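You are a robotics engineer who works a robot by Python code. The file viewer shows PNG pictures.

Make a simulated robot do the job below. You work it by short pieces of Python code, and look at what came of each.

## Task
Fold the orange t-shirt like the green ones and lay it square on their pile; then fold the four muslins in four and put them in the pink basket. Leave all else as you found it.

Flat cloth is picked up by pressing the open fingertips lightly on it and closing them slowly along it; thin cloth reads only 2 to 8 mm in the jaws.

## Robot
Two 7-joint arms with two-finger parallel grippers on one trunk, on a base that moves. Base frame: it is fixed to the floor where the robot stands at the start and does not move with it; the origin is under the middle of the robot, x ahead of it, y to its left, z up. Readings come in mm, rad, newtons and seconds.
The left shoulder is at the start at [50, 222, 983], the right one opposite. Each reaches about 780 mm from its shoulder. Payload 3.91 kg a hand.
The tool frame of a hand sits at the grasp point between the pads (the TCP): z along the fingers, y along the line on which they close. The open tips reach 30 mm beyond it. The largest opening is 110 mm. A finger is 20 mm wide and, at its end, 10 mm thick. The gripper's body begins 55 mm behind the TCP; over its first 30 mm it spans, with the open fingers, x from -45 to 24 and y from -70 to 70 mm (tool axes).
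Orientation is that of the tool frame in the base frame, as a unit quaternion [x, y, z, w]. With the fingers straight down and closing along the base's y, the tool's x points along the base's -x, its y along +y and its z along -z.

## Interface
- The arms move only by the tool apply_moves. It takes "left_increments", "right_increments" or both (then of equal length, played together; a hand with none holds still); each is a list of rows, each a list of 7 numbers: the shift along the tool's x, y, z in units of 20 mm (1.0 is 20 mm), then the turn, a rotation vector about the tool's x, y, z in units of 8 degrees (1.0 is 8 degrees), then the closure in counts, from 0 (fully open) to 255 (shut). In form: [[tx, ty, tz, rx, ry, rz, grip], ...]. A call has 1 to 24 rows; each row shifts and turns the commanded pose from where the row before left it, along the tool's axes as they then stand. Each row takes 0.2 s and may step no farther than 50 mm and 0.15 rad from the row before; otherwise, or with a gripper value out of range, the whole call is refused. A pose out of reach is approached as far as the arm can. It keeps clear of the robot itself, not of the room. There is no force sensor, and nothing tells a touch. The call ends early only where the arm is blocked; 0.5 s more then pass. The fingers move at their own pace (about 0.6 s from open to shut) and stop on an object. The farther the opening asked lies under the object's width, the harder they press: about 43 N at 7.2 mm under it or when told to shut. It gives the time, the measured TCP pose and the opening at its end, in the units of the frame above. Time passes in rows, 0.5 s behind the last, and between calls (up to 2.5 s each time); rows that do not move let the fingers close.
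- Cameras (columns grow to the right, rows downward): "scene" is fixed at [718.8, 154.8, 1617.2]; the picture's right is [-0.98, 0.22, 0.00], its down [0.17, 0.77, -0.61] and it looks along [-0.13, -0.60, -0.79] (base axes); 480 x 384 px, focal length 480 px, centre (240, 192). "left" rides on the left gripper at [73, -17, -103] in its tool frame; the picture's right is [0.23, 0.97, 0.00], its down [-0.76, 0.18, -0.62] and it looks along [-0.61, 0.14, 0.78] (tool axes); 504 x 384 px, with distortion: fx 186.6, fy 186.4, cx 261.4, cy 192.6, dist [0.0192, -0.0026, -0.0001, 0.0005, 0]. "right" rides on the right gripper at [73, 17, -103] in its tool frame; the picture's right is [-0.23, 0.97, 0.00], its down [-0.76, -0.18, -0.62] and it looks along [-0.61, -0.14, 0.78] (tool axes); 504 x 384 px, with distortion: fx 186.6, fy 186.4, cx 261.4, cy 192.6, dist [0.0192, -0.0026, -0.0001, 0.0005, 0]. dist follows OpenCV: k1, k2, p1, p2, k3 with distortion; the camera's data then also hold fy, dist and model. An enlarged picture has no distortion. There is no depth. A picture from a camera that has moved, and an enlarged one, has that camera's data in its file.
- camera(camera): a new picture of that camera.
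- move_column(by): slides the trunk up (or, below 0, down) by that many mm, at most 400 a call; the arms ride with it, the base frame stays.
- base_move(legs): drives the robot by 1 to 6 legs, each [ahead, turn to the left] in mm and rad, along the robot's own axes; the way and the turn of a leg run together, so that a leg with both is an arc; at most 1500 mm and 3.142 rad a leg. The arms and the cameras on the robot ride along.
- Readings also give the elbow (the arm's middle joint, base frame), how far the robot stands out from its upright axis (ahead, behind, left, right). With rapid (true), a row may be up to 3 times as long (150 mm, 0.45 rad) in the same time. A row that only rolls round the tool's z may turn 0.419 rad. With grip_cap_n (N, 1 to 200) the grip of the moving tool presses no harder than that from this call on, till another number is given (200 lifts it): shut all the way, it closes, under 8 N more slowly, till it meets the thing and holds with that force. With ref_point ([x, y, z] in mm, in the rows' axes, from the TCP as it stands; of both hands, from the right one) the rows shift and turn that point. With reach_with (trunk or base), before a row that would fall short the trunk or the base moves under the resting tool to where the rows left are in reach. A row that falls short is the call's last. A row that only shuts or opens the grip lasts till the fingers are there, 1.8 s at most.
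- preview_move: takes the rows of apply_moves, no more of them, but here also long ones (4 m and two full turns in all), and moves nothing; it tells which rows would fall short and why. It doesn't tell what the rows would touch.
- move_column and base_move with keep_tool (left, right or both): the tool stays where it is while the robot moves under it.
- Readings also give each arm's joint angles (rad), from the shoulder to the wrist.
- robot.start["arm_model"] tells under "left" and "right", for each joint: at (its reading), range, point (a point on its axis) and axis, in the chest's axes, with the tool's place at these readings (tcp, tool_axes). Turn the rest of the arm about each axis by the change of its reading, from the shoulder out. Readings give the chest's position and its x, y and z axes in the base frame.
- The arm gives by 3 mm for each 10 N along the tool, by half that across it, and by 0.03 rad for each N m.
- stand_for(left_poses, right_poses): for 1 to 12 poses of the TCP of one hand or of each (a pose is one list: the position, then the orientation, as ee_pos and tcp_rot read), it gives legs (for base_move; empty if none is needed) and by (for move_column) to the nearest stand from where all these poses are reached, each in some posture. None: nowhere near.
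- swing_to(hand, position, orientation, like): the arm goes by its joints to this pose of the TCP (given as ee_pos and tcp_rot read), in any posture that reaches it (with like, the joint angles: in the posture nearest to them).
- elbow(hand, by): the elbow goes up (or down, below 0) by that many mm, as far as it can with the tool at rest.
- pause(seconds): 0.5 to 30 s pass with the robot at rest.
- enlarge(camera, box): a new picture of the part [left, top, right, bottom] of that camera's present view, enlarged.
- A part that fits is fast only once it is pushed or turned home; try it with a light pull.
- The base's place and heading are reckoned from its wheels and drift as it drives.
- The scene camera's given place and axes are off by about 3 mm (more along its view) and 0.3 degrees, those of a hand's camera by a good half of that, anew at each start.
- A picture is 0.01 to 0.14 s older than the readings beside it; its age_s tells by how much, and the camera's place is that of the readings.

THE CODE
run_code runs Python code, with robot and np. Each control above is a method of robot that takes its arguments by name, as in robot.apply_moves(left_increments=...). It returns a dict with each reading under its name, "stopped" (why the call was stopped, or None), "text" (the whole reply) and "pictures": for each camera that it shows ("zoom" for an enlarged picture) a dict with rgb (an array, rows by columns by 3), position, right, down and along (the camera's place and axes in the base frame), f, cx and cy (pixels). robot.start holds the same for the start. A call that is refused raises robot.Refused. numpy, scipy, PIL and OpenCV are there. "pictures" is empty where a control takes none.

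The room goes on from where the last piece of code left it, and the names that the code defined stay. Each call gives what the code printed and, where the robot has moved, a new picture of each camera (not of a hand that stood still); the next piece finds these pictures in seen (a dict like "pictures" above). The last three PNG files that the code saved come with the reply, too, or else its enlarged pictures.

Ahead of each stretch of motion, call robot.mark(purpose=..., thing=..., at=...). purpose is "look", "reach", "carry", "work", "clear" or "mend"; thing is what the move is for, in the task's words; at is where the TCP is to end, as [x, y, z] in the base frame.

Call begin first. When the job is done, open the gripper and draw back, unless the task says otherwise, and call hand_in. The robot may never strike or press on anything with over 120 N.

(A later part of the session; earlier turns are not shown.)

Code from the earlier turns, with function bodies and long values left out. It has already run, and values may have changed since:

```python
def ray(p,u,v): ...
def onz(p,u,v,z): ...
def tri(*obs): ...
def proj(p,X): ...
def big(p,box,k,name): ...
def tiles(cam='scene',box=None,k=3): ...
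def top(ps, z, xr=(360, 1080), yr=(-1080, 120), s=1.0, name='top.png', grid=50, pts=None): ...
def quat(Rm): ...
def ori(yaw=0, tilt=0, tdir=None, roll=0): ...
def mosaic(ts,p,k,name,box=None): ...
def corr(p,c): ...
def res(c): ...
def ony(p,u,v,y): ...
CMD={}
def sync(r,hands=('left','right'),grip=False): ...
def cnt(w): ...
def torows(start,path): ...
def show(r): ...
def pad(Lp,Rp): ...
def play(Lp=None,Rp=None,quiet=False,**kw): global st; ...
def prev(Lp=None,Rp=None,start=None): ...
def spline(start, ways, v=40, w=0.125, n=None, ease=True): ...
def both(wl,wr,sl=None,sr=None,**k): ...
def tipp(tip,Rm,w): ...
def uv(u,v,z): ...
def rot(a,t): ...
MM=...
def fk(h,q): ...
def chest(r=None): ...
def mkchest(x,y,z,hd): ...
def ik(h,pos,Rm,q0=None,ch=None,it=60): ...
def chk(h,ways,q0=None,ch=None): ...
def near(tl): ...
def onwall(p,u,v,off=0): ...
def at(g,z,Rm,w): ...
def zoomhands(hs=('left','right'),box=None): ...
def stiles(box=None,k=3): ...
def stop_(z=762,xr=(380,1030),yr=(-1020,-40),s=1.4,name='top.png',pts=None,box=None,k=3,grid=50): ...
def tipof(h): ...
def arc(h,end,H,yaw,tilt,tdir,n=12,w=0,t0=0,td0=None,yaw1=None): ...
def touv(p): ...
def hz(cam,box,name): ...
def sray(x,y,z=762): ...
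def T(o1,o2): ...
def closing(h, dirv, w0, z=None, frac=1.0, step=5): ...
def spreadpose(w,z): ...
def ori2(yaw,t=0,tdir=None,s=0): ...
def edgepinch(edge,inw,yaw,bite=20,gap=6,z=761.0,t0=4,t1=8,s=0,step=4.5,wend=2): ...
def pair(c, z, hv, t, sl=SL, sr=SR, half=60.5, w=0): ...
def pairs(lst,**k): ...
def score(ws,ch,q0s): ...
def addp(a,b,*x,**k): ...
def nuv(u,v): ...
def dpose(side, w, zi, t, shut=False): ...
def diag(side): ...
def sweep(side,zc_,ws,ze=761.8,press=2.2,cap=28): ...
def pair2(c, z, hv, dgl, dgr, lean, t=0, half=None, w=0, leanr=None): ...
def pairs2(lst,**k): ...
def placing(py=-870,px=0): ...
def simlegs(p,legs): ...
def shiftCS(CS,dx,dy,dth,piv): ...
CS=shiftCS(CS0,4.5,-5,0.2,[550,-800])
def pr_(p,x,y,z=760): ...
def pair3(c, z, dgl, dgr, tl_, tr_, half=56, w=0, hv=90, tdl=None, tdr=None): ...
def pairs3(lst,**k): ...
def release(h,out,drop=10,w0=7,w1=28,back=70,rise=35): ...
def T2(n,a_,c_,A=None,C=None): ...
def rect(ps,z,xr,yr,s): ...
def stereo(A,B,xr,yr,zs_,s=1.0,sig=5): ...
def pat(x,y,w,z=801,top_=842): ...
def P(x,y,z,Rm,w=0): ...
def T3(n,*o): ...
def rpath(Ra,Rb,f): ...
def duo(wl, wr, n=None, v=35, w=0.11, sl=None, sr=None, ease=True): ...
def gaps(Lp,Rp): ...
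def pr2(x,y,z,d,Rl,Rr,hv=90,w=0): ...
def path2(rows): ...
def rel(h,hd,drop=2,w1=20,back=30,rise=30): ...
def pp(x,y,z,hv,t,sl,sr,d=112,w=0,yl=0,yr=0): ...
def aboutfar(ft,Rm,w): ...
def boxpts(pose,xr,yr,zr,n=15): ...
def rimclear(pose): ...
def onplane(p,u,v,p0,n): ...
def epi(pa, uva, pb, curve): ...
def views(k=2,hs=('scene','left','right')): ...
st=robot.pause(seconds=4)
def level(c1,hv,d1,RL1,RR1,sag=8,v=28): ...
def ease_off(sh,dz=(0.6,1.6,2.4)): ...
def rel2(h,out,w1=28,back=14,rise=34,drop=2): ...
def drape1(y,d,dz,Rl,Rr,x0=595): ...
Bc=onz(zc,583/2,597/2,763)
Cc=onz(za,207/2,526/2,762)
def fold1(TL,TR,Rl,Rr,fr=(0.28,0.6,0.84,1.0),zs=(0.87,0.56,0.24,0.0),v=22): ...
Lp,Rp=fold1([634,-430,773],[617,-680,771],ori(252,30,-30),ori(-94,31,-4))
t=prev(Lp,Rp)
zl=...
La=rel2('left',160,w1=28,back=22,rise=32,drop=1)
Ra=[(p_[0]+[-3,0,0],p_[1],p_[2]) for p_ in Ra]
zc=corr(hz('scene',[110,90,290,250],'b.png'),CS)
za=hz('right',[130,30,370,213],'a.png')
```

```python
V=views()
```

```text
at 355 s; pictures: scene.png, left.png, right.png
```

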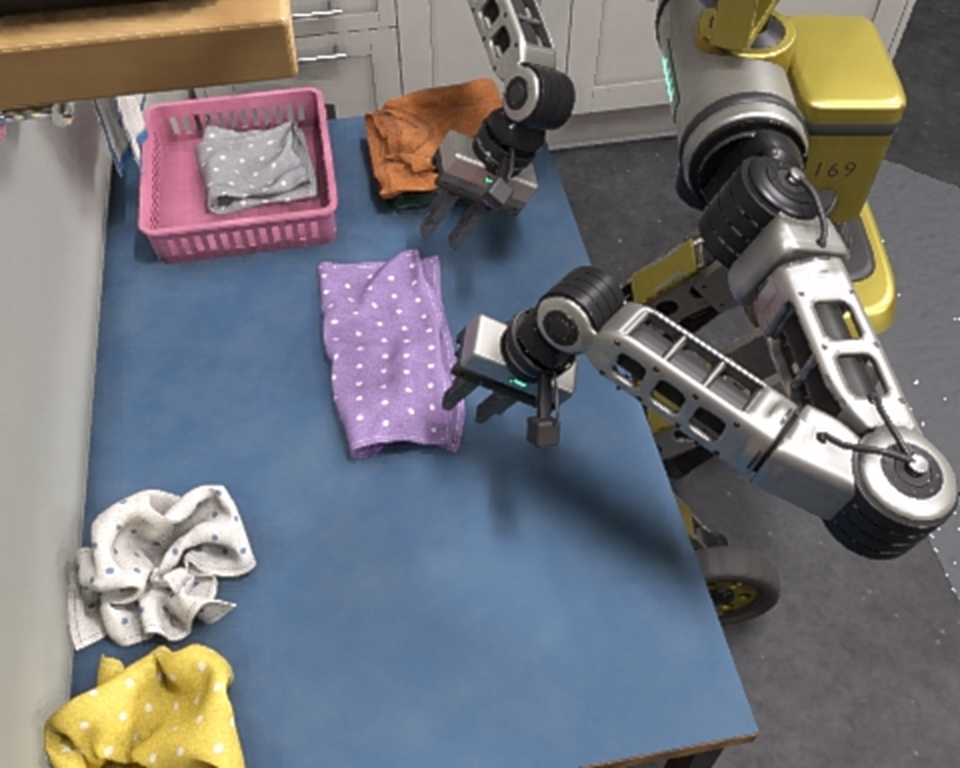

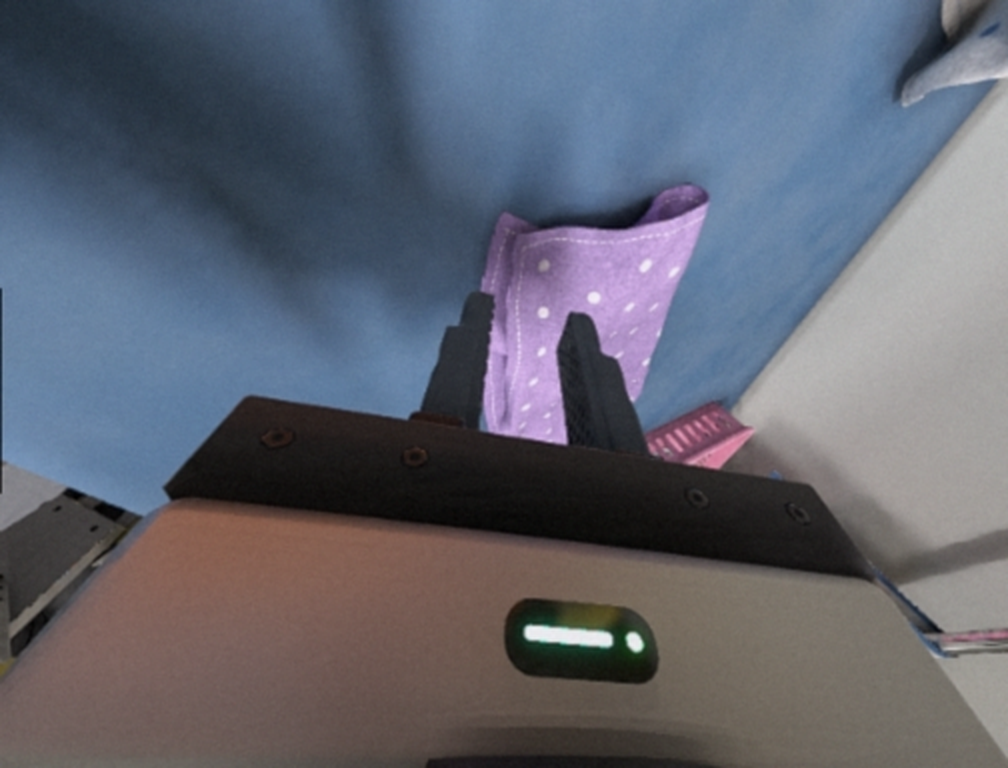

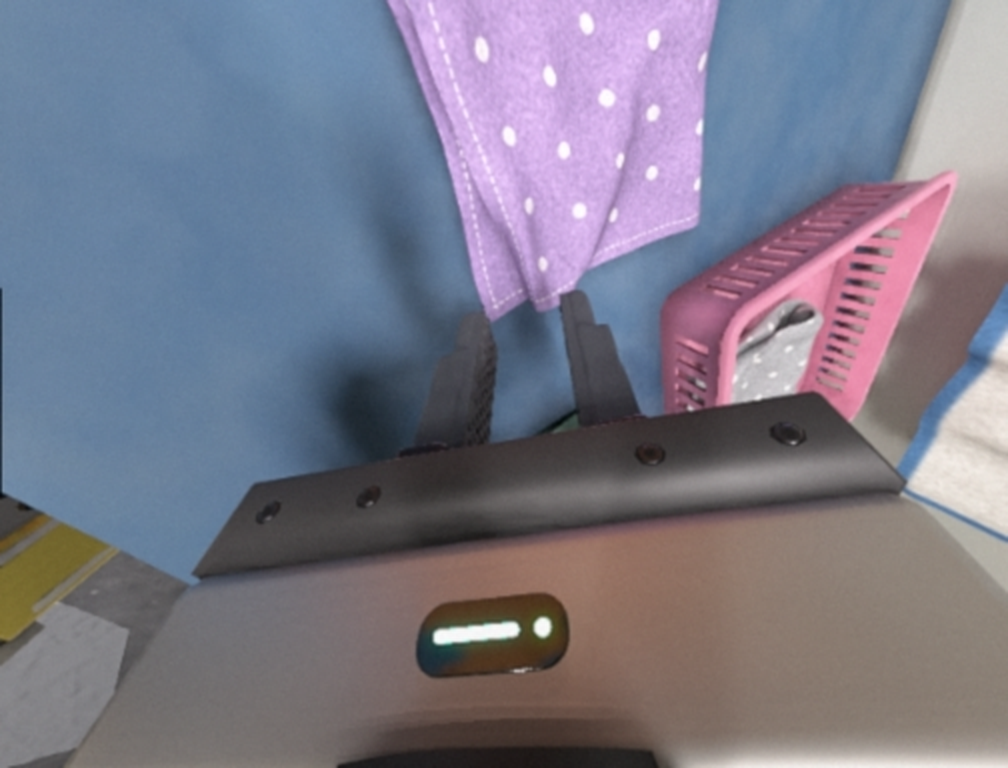

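```python
zc=corr(hz('scene',[145,105,245,185],'zc.png'),CS)
za=hz('right',[200,60,380,197],'za.png')
top([zc],765,xr=(560,780),yr=(-740,-540),s=4,name='top.png',grid=20)
```

```text
at 355 s; pictures: zc.png, za.png, top.png
```

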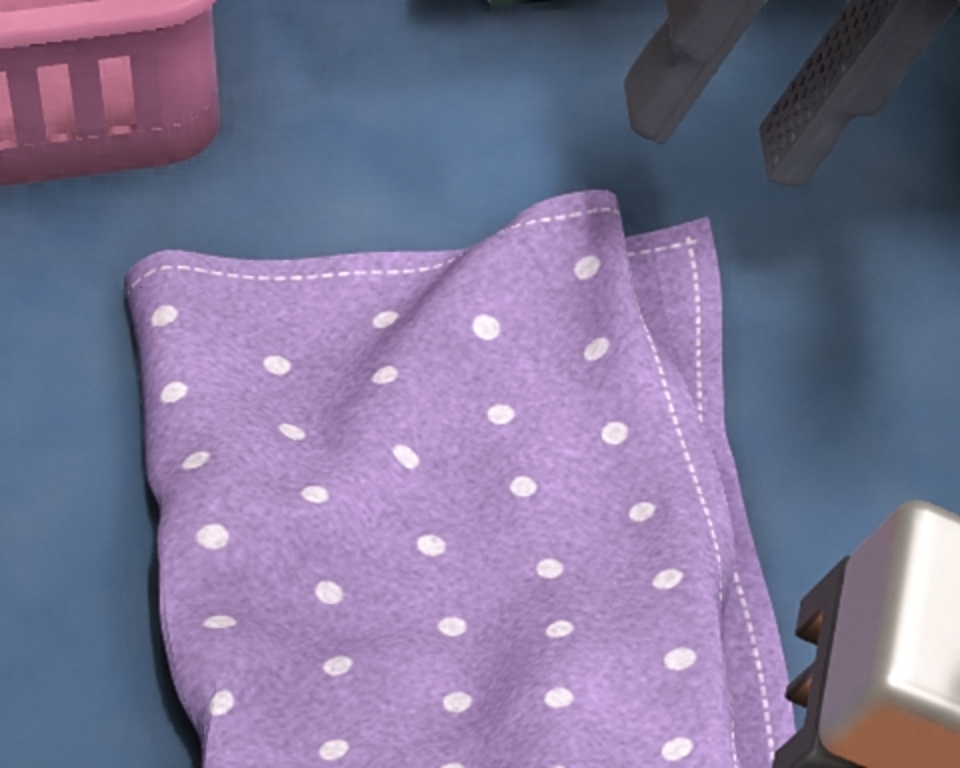

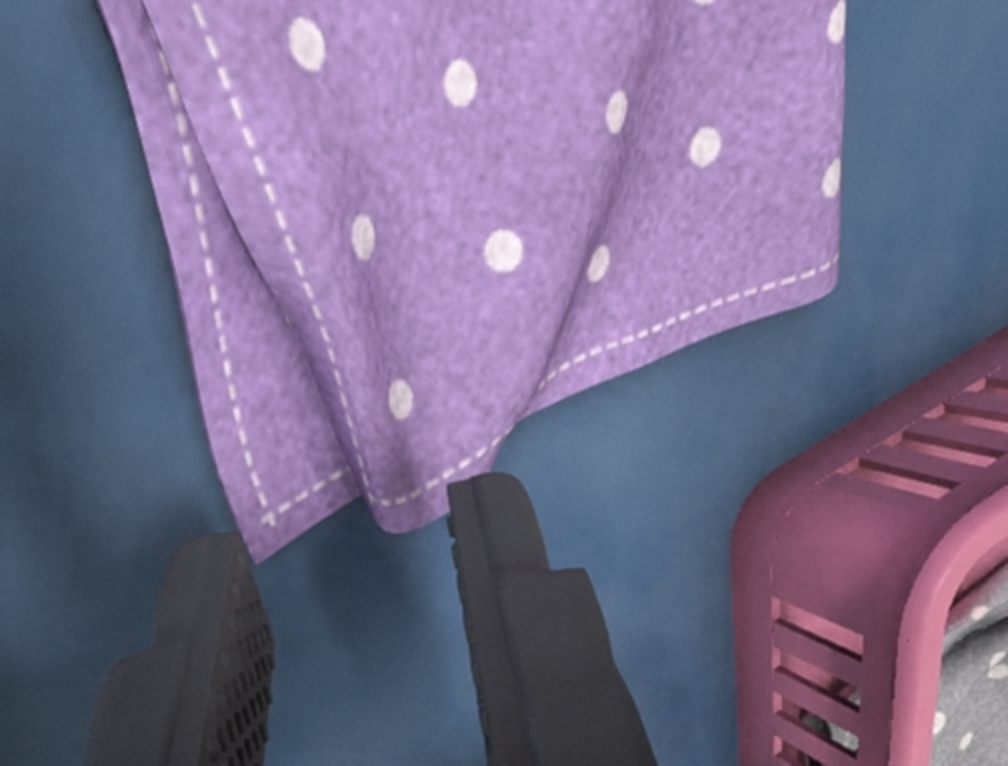

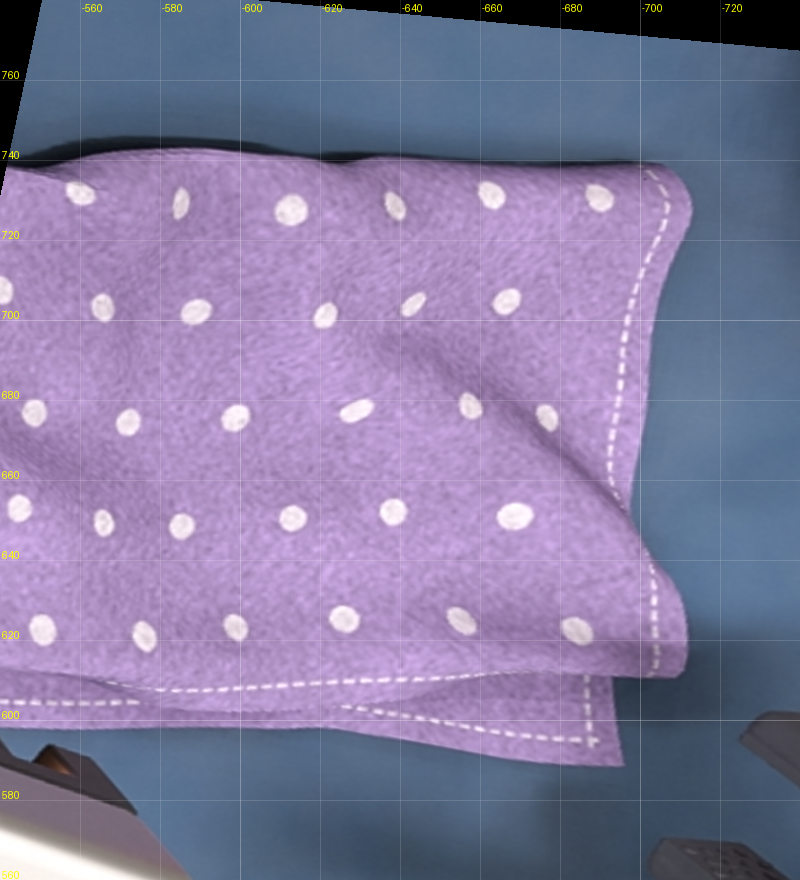

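```python
T3('dotA',(zc,(587,266)),(za,(400,398)))
T3('dotB',(zc,(486,326)),(za,(503,250)))
T3('dotC',(zc,(596,348)),(za,(362,237)))
T3('dotD',(zc,(386,319)),(za,(598,263)))
T3('dotE',(zc,(277,365)),(za,(705,146)))
T3('dotF',(zc,(164,316)),(za,(832,178)))
T3('arch hem',(zc,(610,192)),(za,(392,533)))
T3('bottom corner',(zc,(708,217)),(za,(258,563)))
T3('fold end',(zc,(160,252)),(za,(828,295)))
T3('hem mid',(zc,(440,252)),(za,(540,412)))
for uv in [(640,234),(625,237)]: print(onz(zc,uv[0]/2,uv[1]/2,762))
```

```text
dotA [ 623.  -677.3  772.3] [0.2, 0.2]
dotB [ 651.3 -663.4  770.4] [0.4, 0.4]
dotC [ 625.3 -650.8  769.8] [0.3, 0.3]
dotD [ 675.4 -676.1  765.3] [0.3, 0.3]
dotE [ 704.6 -665.8  765.2] [0.5, 0.5]
dotF [ 730.4 -681.   772.9] [0.6, 0.6]
arch hem [ 613.  -698.8  775.2] [0.6, 0.6]
bottom corner [ 588.9 -694.3  766.5] [0.2, 0.2]
fold end [ 728.9 -704.1  773. ] [0.3, 0.3]
hem mid [ 658.2 -699.4  762.7] [0.4, 0.4]
[ 606.6 -696.2  762. ]
[ 610.6 -695.9  762. ]
at 355 s; pictures: none, as the robot has not moved
```

```python
dL,sL=edgepinch([720,-701],90,180,bite=24,gap=6,z=760,t0=4,t1=7,s=-20)
dR,sR=edgepinch([622,-697],90,-180,bite=24,gap=7,z=760,t0=4,t1=7,s=7)
sL=ease_off(sL,(0,0.6,1.2));sR=ease_off(sR,(0,0.6,1.2))
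wl=[tipp([680,-530,850],ori2(222,16,10,-9),29),tipp(dL[0][0]+30*dL[0][1][:,2]+np.array([0,8,16]),dL[0][1],30),dL[0]]
wr=[tipp([604,-688,818],ori2(-135,17,25,3),30),tipp(dR[0][0]+30*dR[0][1][:,2]+np.array([0,0,14]),dR[0][1],31),dR[0]]
Lp,Rp=duo(wl,wr)
print(len(Lp),prev(Lp,Rp))
print(prev(Lp+dL[1:]+sL,Rp+dR[1:]+sR))
print(len(sL),len(sR))
D=98
car=[pp(678,-655,865,10,2,-15,14,d=D),pp(675,-645,965,32,15,-11,19,d=D),pp(688,-680,1080,58,28,-11,19,d=D),pp(722,-785,1122,80,36,-13,18,d=D,yl=-4),pp(745,-872,1108,90,38,-15,17,d=D,yl=-8)]
Lc,Rc=duo([c[0] for c in car],[c[1] for c in car],sl=sL[-1],sr=sR[-1])
print(prev(Lp[::2]+sL[-1:]+Lc,Rp[::2]+sR[-1:]+Rc))
```

```text
17 every row is in reach
every row is in reach
7 7
every row is in reach
at 355 s; pictures: scene
```

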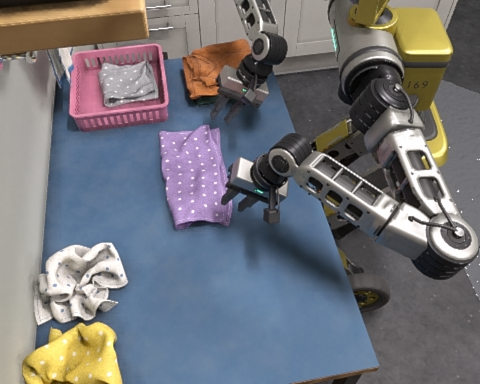

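```python
for nm,ps in (('L',dL+sL),('R',dR+sR)):
    print(nm,[rimclear(p) for p in ps])
print([rimclear(p) for p in Lp[-6:]])
print([rimclear(p) for p in Lc[:6]])
```

```text
L [(np.float64(35.5), None), (np.float64(23.5), None), (np.float64(16.5), None), (np.float64(13.0), None), (np.float64(11.5), None), (np.float64(10.6), None), (np.float64(10.0), None), (np.float64(9.1), None), (np.float64(8.5), None), (np.float64(7.8), None), (np.float64(7.6), None), (np.float64(8.2), None)]
R [(None, None), (None, None), (None, None), (None, None), (None, None), (None, None), (None, None), (None, None), (None, None), (None, None), (None, None), (None, None)]
[(None, None), (None, None), (None, None), (None, None), (np.float64(50.8), None), (np.float64(35.5), None)]
[(np.float64(28.6), None), (None, None), (None, None), (None, None), (None, None), (None, None)]
at 355 s; pictures: none, as the robot has not moved
```

```python
robot.mark(purpose='reach',thing='purple muslin',at=[720,-690,790])
play(Lp+dL[1:]+sL,Rp+dR[1:]+sR)
zoomhands()
```

```text
left [ 731.  -683.5  795.7] err [ 0.7 -2.1  3.1] ang 0.3 w 3.0 q [1.64, 0.18, -1.79, 0.88, -1.18, 1.76, 0.93] elb [604.0, -491.0, 1002.0]
right [ 619.4 -677.5  792.8] err [1.1 0.1 0.8] ang 0.3 w 2.8 q [1.68, 0.1, -1.7, 1.63, -1.56, 1.3, 1.32] elb [499.0, -969.0, 1014.0]
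t 362.5 chest [210.6, -666.1, 985.1] stopped None
at 363 s; pictures: scene, right, left, hands.png
```

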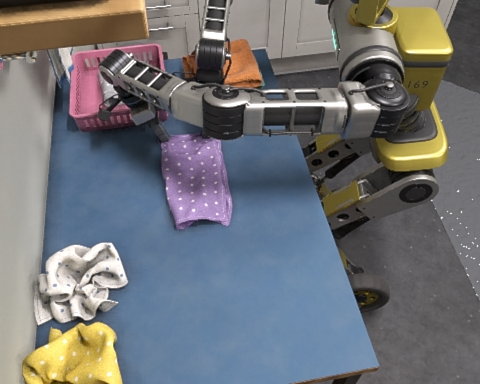

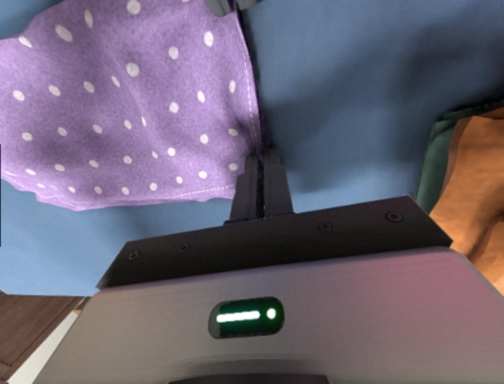

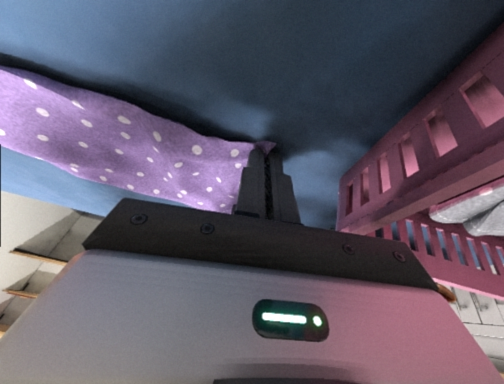

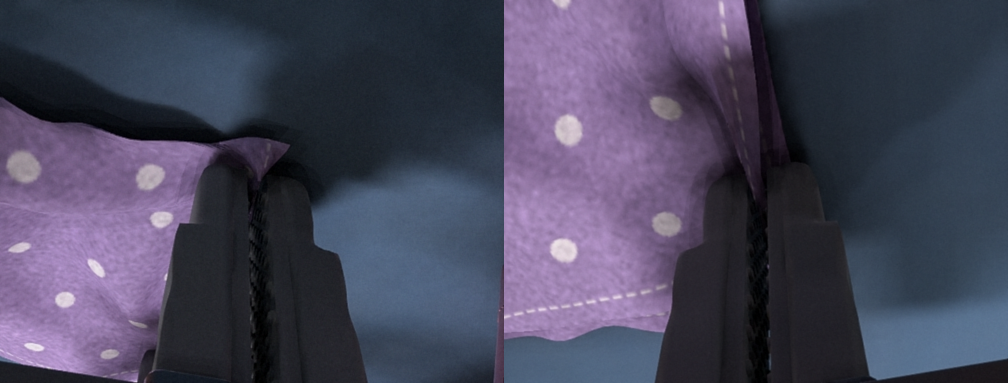

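```python
robot.mark(purpose='carry',thing='purple muslin',at=[730,-872,1130])
Lc,Rc=duo([c[0] for c in car],[c[1] for c in car],v=32)
print(len(Lc),gaps(Lc,Rc));t_=prev(Lc,Rc);print(t_)
if 'short' not in t_:
    play(Lc,Rc);V=views()
```

```text
21 [98, 98, 98, 98, 98, 98, 98, 98, 98, 96, 96, 96, 98, 99, 99, 98, 98, 98, 99, 98, 98]
every row is in reach
left [ 727.9 -815.2 1131.9] err [-0.1  0.1  0.4] ang 0.8 w 2.1 q [2.32, 0.06, -1.71, 1.04, -1.35, 1.38, 2.58] elb [522.0, -510.0, 1186.0]
right [ 728.1 -928.5 1130. ] err [ 0.8  1.3 -0.6] ang 0.2 w 2.5 q [2.0, 0.56, -1.23, 1.2, -1.45, 1.5, -1.15] elb [411.0, -1085.0, 1098.0]
t 367.2 chest [210.9, -665.8, 984.4] stopped None
at 368 s; pictures: scene, right, left, scene.png, left.png, right.png
```

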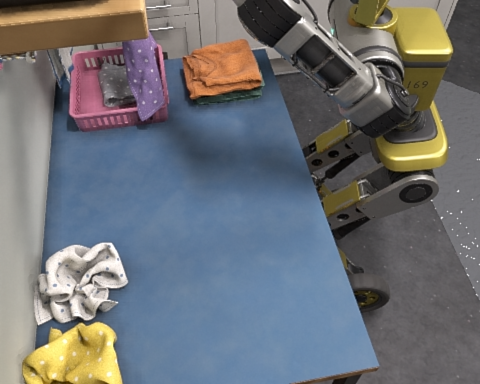

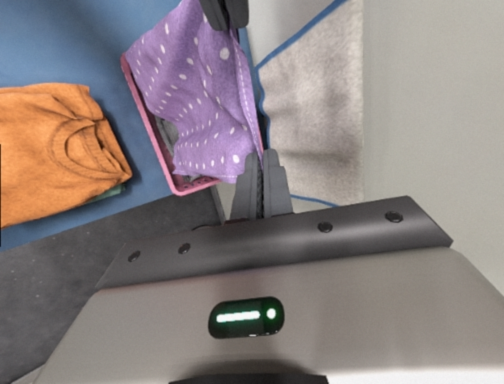

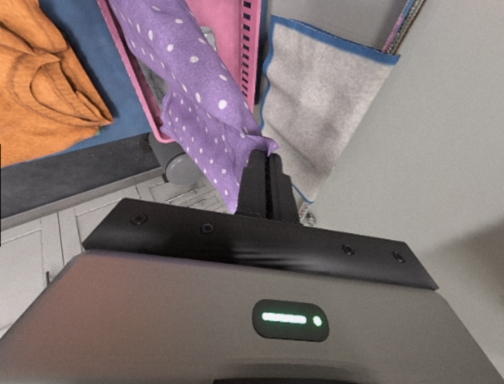

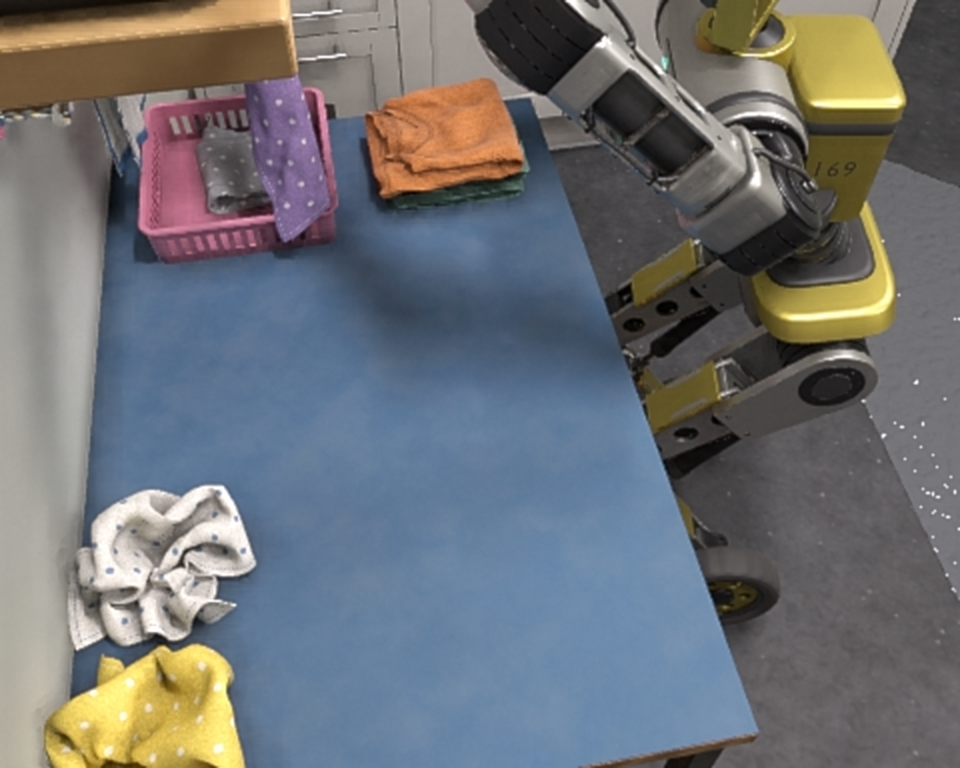

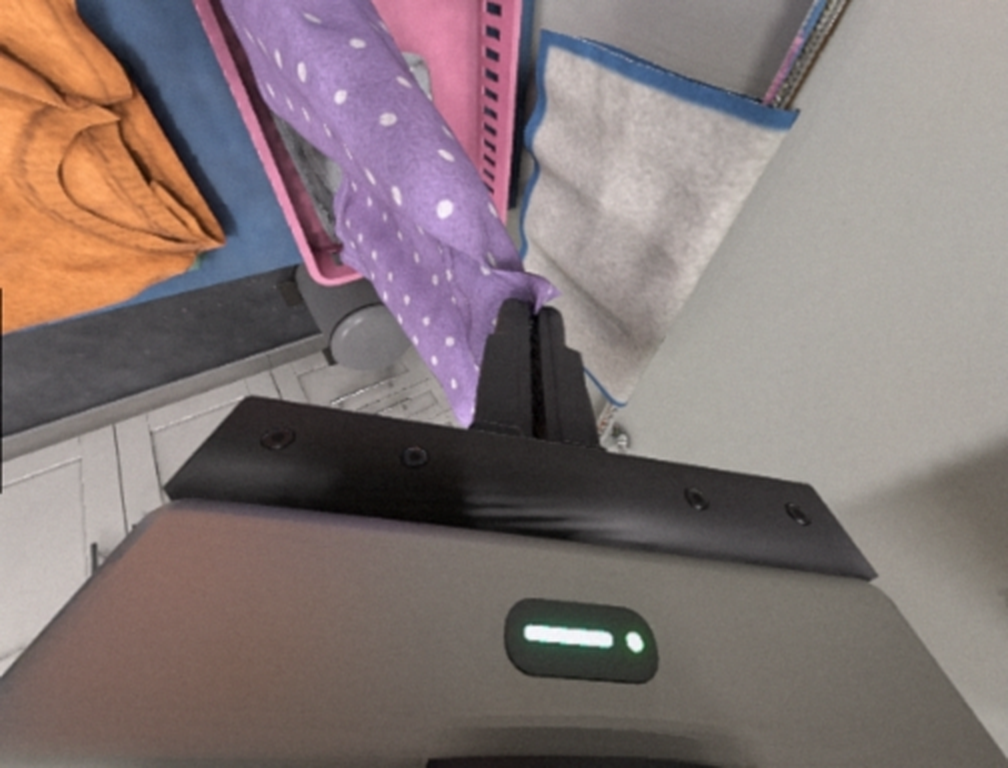

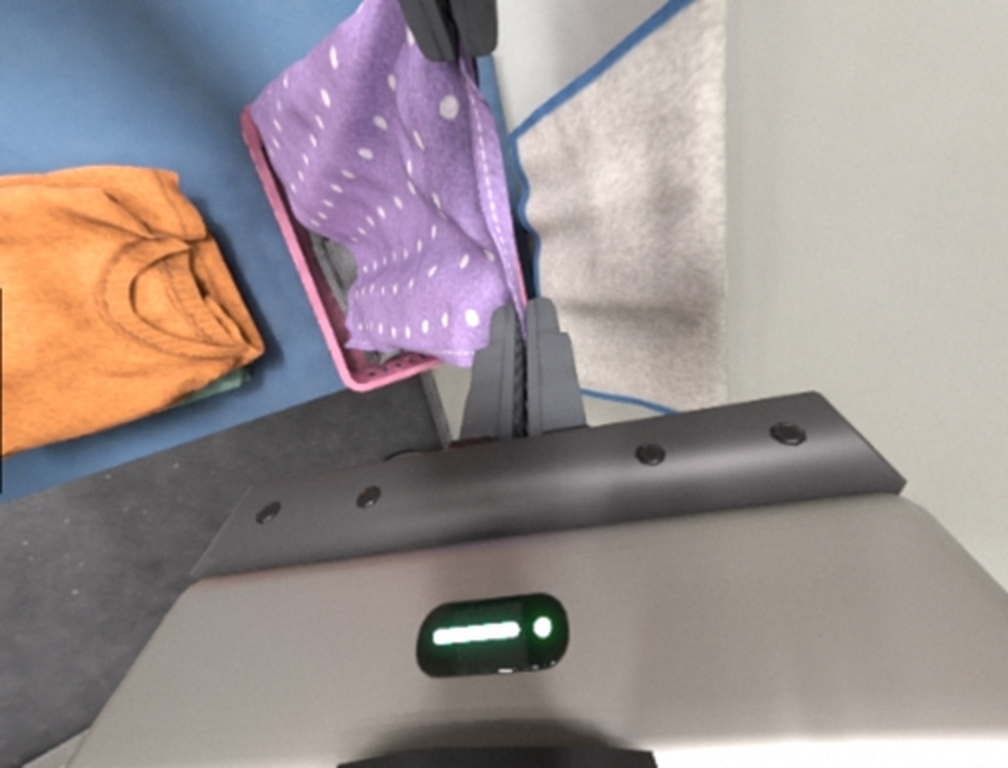

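```python
zc=corr(hz('scene',[90,35,200,135],'zc.png'),CS)
za=hz('right',[100,0,290,200],'za.png')
zb=hz('left',[80,0,290,160],'zb.png')
```

```text
at 368 s; pictures: zc.png, za.png, zb.png
```

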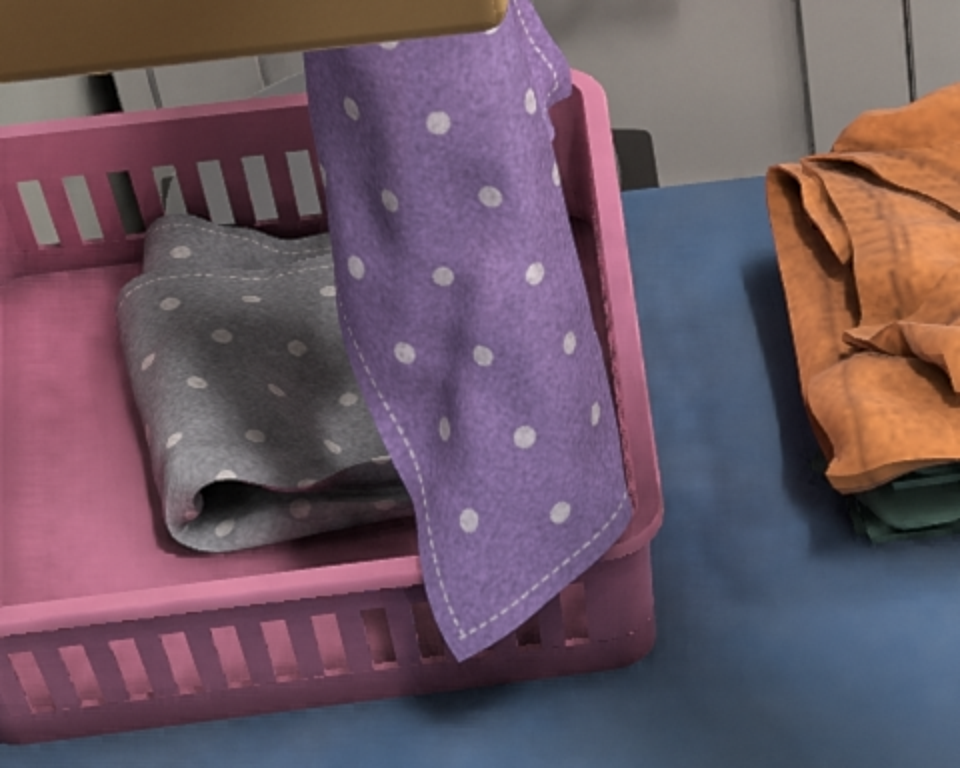

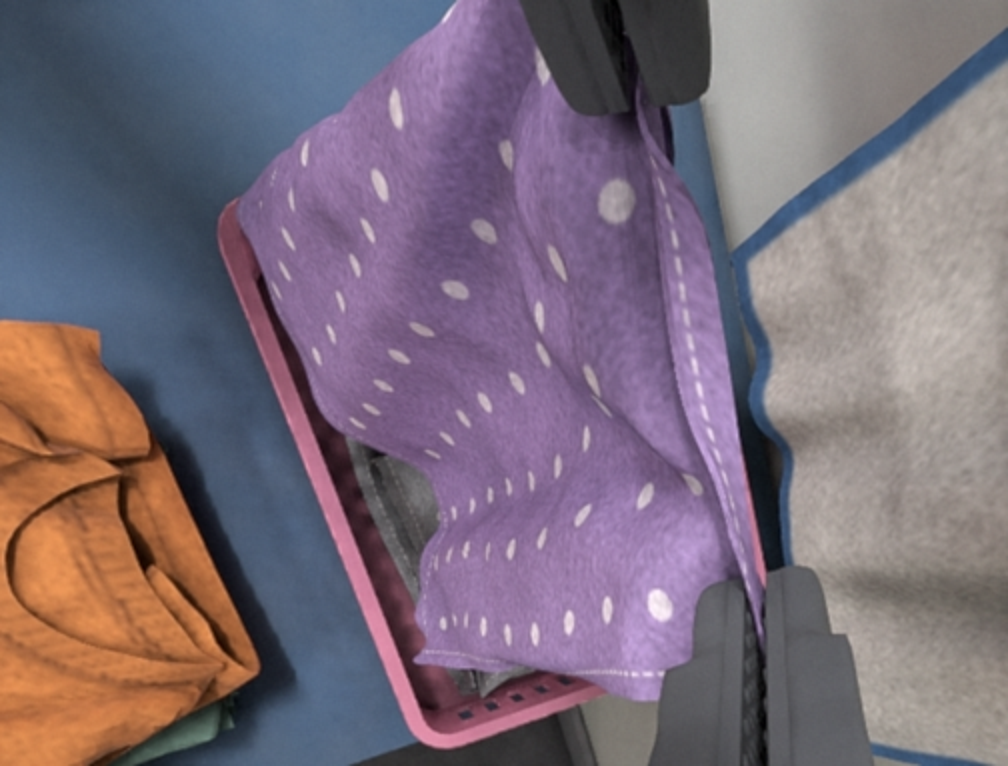

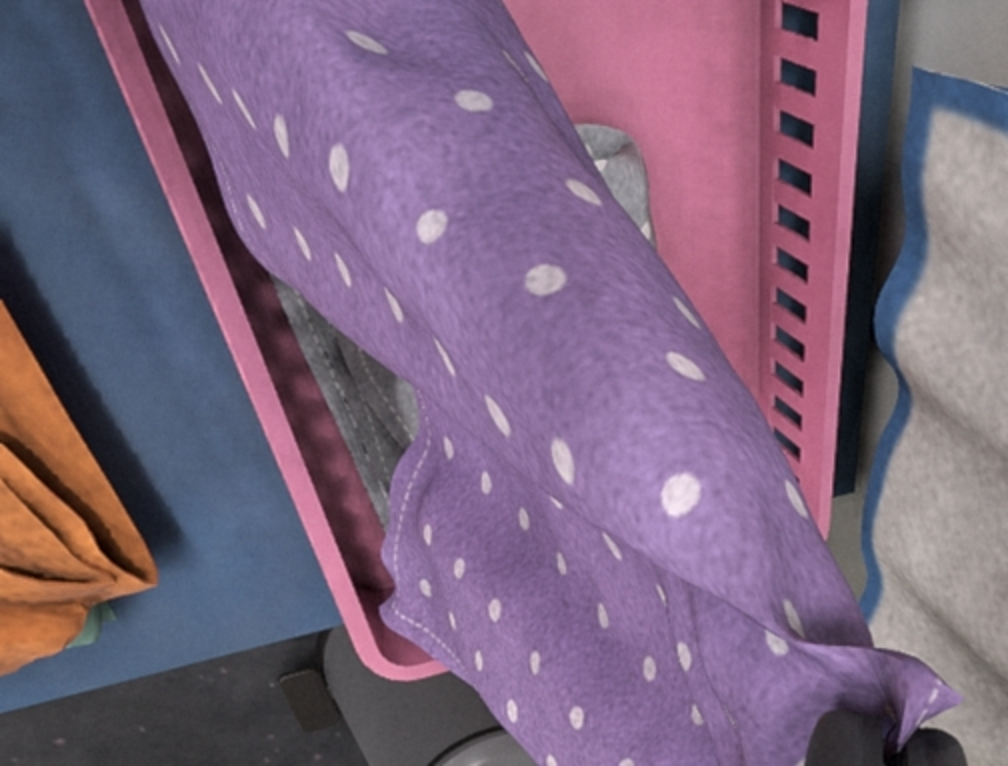

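```python
robot.mark(purpose='mend',thing='purple muslin',at=[650,-620,1160])
ks=[pp(725,-790,1135,90,39,-15,17,d=D,yl=-8),pp(690,-690,1140,90,40,-15,17,d=D,yl=-8),pp(665,-610,1135,90,41,-15,17,d=D,yl=-8)]
Lc,Rc=duo([c[0] for c in ks],[c[1] for c in ks],v=28)
t_=prev(Lc,Rc);print(len(Lc),t_)
if 'short' not in t_:
    play(Lc,Rc);V=views()
```

```text
11 every row is in reach
left [ 647.3 -552.9 1156.8] err [ 0.5  0.4 -0.8] ang 0.6 w 2.1 q [2.57, 0.91, -1.65, 1.83, -1.28, 1.57, 2.53] elb [461.0, -265.0, 1150.0]
right [ 646.4 -666.2 1155.6] err [ 0.2  1.6 -1.1] ang 0.1 w 2.5 q [2.2, 0.13, -1.27, 1.4, -1.51, 1.45, -0.48] elb [438.0, -965.0, 1165.0]
t 370.7 chest [210.9, -665.9, 984.4] stopped None
at 371 s; pictures: scene, right, left, scene.png, left.png, right.png
```

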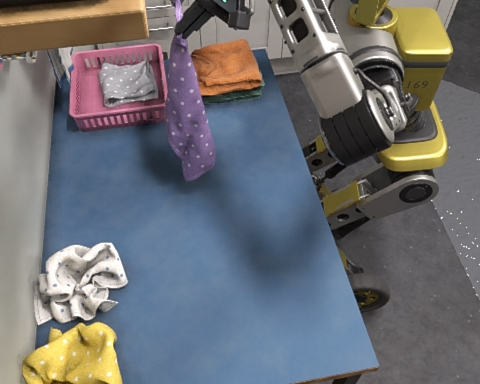

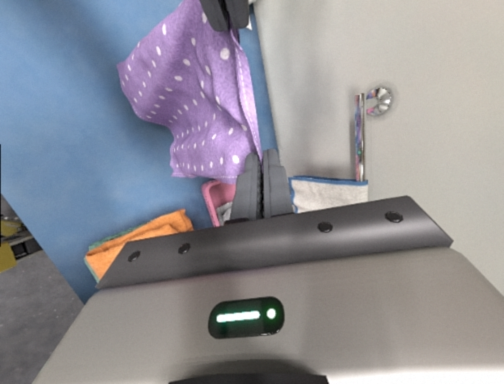

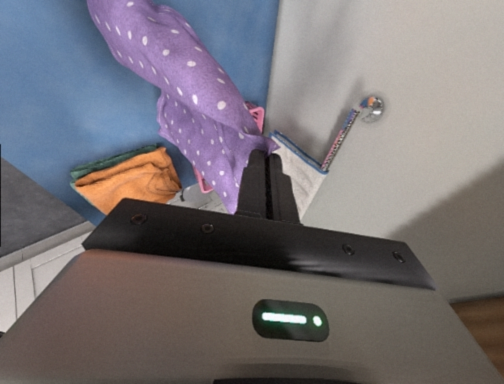

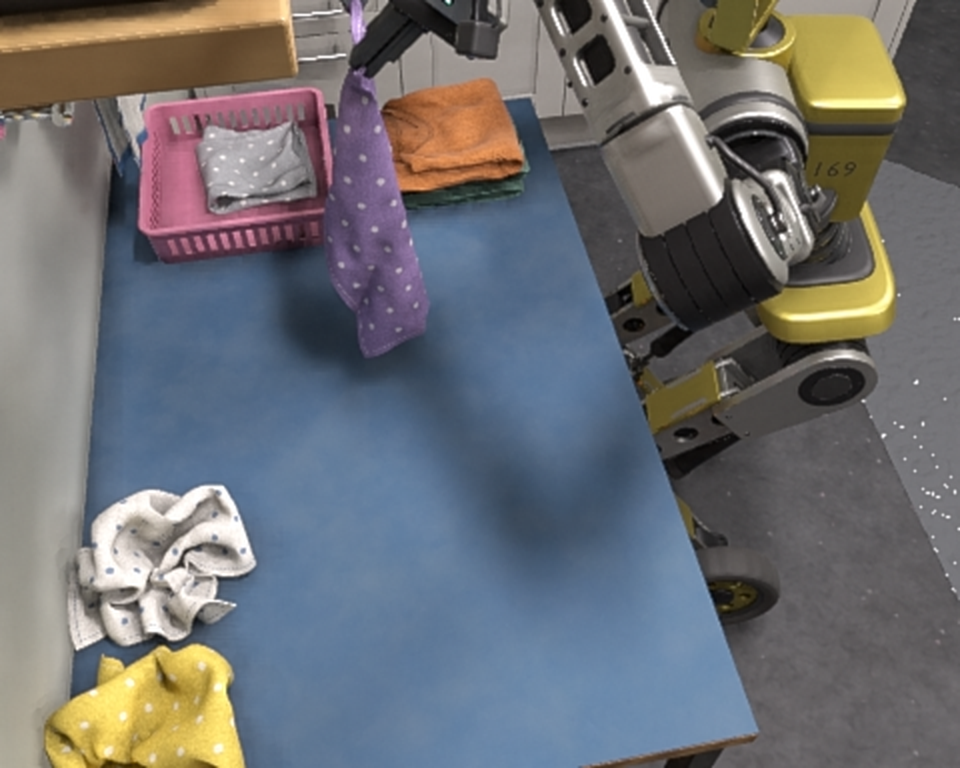

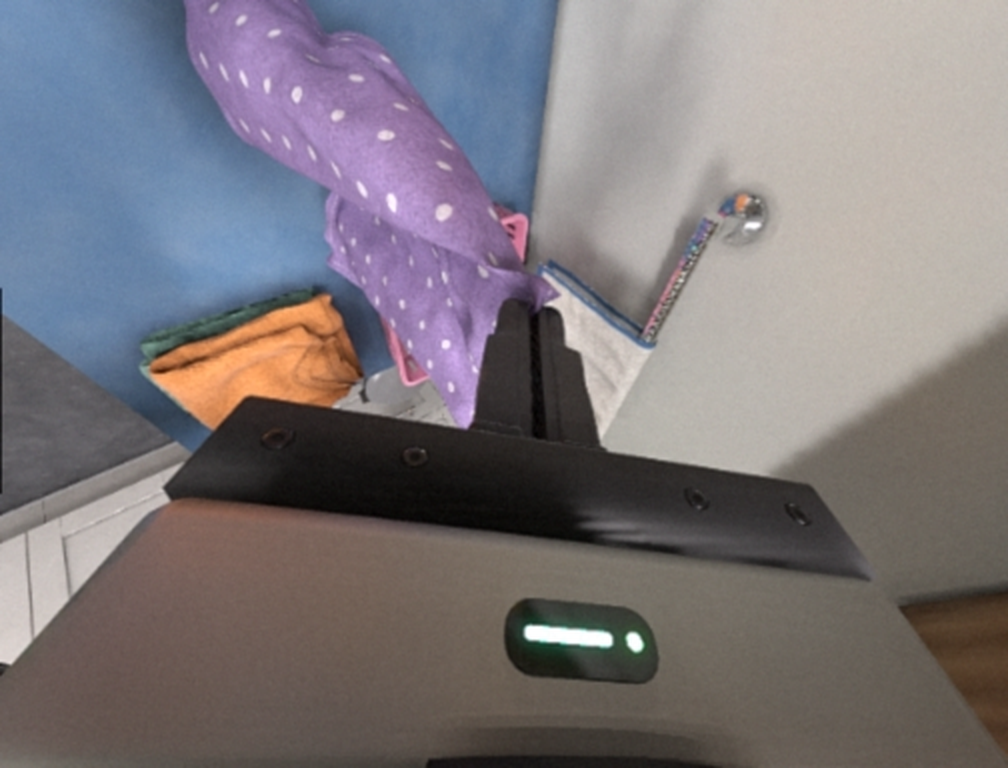

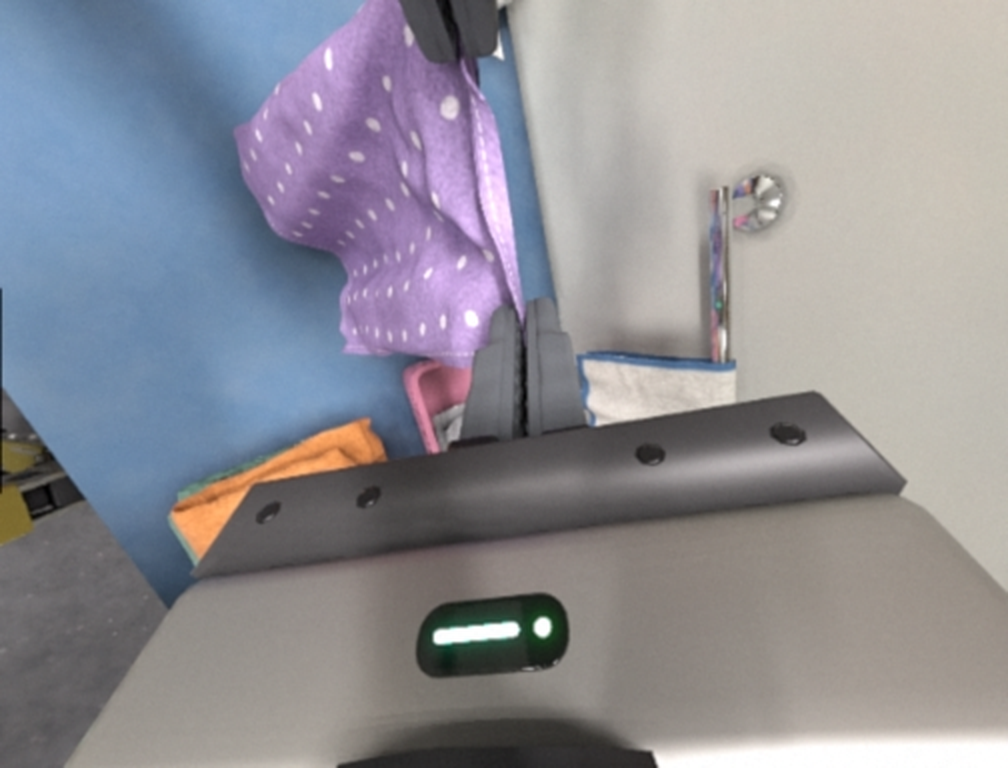

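```python
zc=corr(hz('scene',[120,0,260,190],'zc.png'),CS)
za=hz('right',[110,0,290,190],'za.png')
zb=hz('left',[80,0,290,200],'zb.png')
```

```text
at 373 s; pictures: zc.png, za.png, zb.png
```

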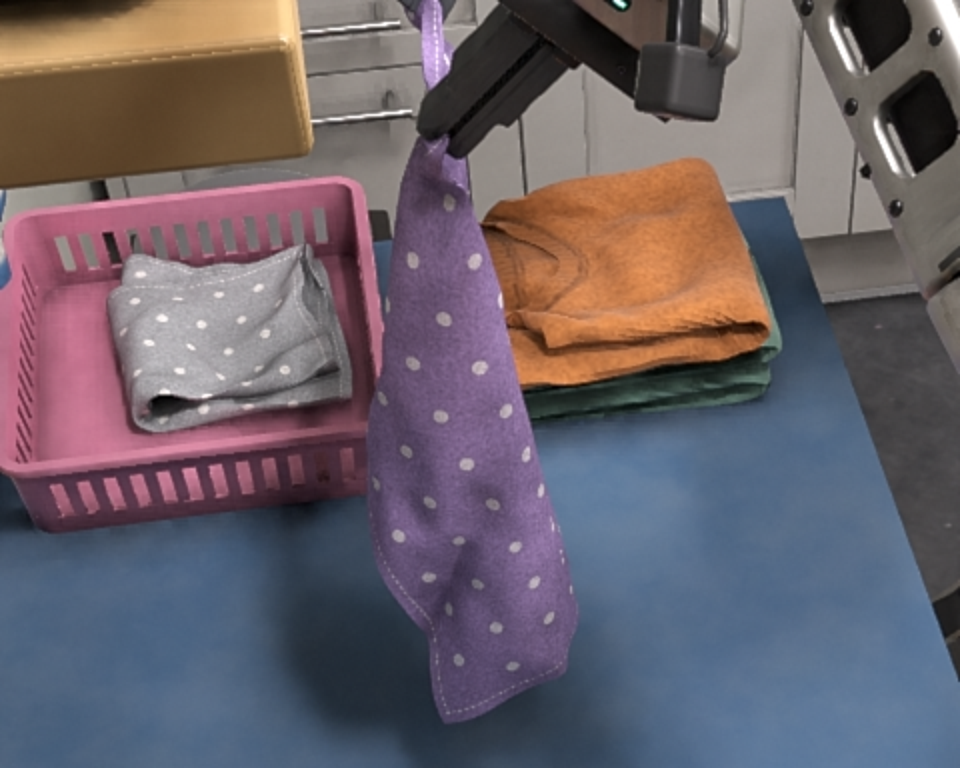

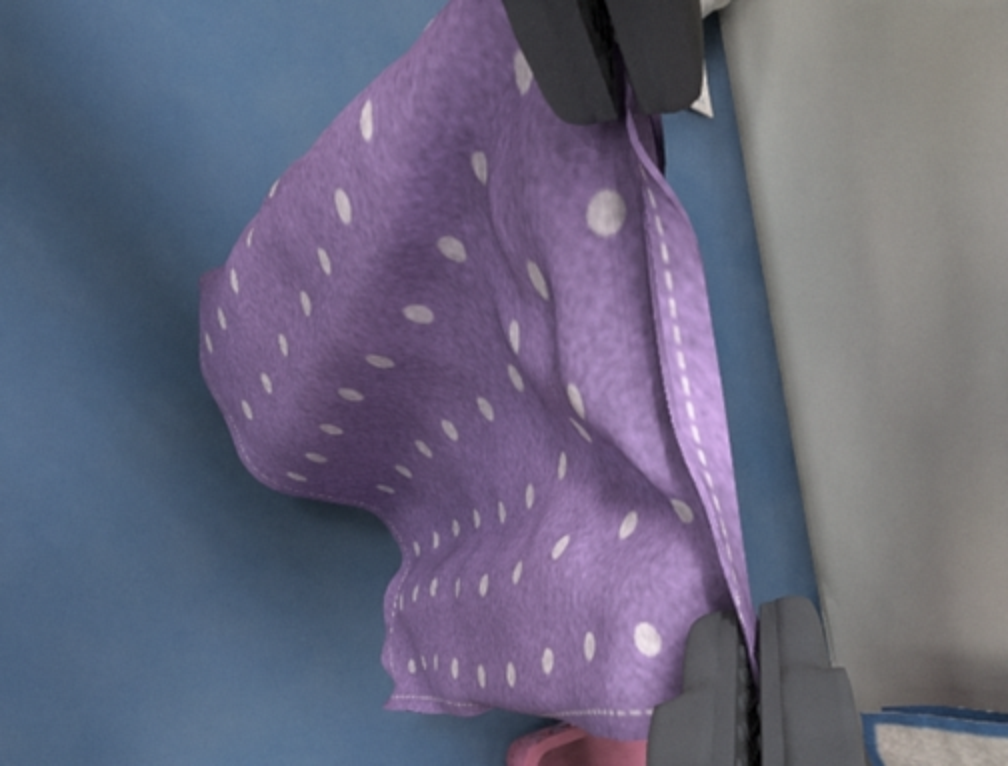

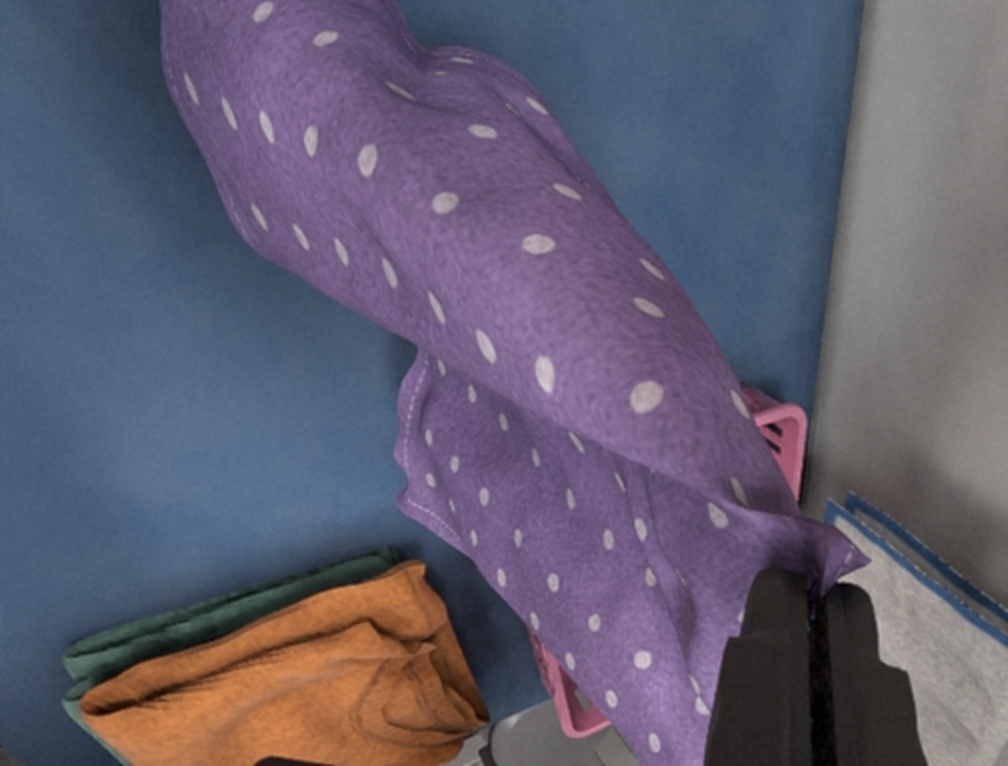

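```python
print(tipof('left'),tipof('right'))
M_=tipof('left')
wl=[tipp(M_+[0,0,5],ori2(262,38,0,-6),0),tipp(M_+[0,0,10],ori2(264,35,0,5),0)]
wr=[tipp(M_+[0,-80,-42],ori2(-90,32,0,42),0),tipp(M_+[0,-42,-74],ori2(-90,20,0,66),0)]
for w_ in wr: print(w_[1][:,2],w_[1][:,1],w_[1][:,0])
for w_ in wl: print(w_[1][:,2],w_[1][:,1],w_[1][:,0])
Lc,Rc=duo(wl,wr,v=25)
print(len(Lc),gaps(Lc,Rc),prev(Lc,Rc))
chk('right',wr,np.array(st['right_joint angles']));chk('left',wl,np.array(st['left_joint angles']));print(MM['right'][5].T)
```

```text
[ 665. -561. 1135.] [ 665. -659. 1135.]
[ 0.4  0.7 -0.6] [0.8 0.  0.5] [-0.4  0.7  0.6]
[ 0.1  0.9 -0.4] [0.9 0.  0.3] [-0.3  0.4  0.9]
[ 0.6 -0.1 -0.8] [ 0.8 -0.1  0.6] [0.2 1.  0. ]
[ 0.6  0.1 -0.8] [ 0.8 -0.1  0.6] [0.  1.  0.1]
10 [97, 95, 94, 93, 93, 93, 92, 93, 93, 94] every row is in reach
  r [ 653. -661. 1112.] e0 a0 [1.91, 0.27, -1.17, 1.51, -1.35, 1.18, -0.62] [  464. -1012.  1090.]
  r [ 661. -630. 1072.] e0 a0 [1.61, 0.23, -1.07, 1.47, -1.14, 0.98, -0.8] [  486. -1008.  1004.]
  l [ 647. -558. 1164.] e0 a0 [2.59, 0.78, -1.66, 1.75, -1.31, 1.71, 2.57] [ 467. -294. 1175.]
  l [ 648. -564. 1169.] e0 a0 [2.67, 0.63, -1.8, 1.65, -1.28, 1.8, 2.61] [ 457. -329. 1207.]
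[[-1.2 -0.4 -2.6  0.  -2.9 -2.  -3. ]
 [ 3.   2.6  2.6  2.5  2.9  2.   3. ]]
at 373 s; pictures: scene
```

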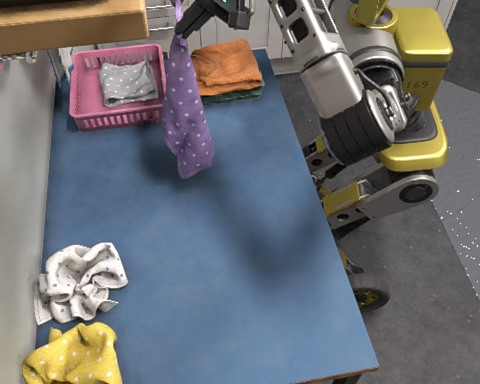

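```python
robot.mark(purpose='mend',thing='purple muslin',at=[661,-630,1072])
play(Lc,Rc)
zc=corr(hz('scene',[120,0,260,190],'zc.png'),CS)
za=hz('right',[130,20,390,220],'za.png')
zb=hz('left',[110,10,370,220],'zb.png')
```

```text
left [ 647.9 -563.2 1168.5] err [ 0.3  0.4 -0.8] ang 0.5 w 2.1 q [2.64, 0.65, -1.76, 1.66, -1.3, 1.81, 2.62] elb [463.0, -327.0, 1203.0]
right [ 661.4 -629.6 1072.1] err [ 0.6  0.8 -0.4] ang 0.1 w 2.5 q [1.57, 0.22, -1.02, 1.47, -1.19, 1.01, -0.78] elb [489.0, -1003.0, 996.0]
t 376.0 chest [210.9, -665.9, 985.3] stopped None
at 377 s; pictures: scene, right, left, zc.png, za.png, zb.png
```

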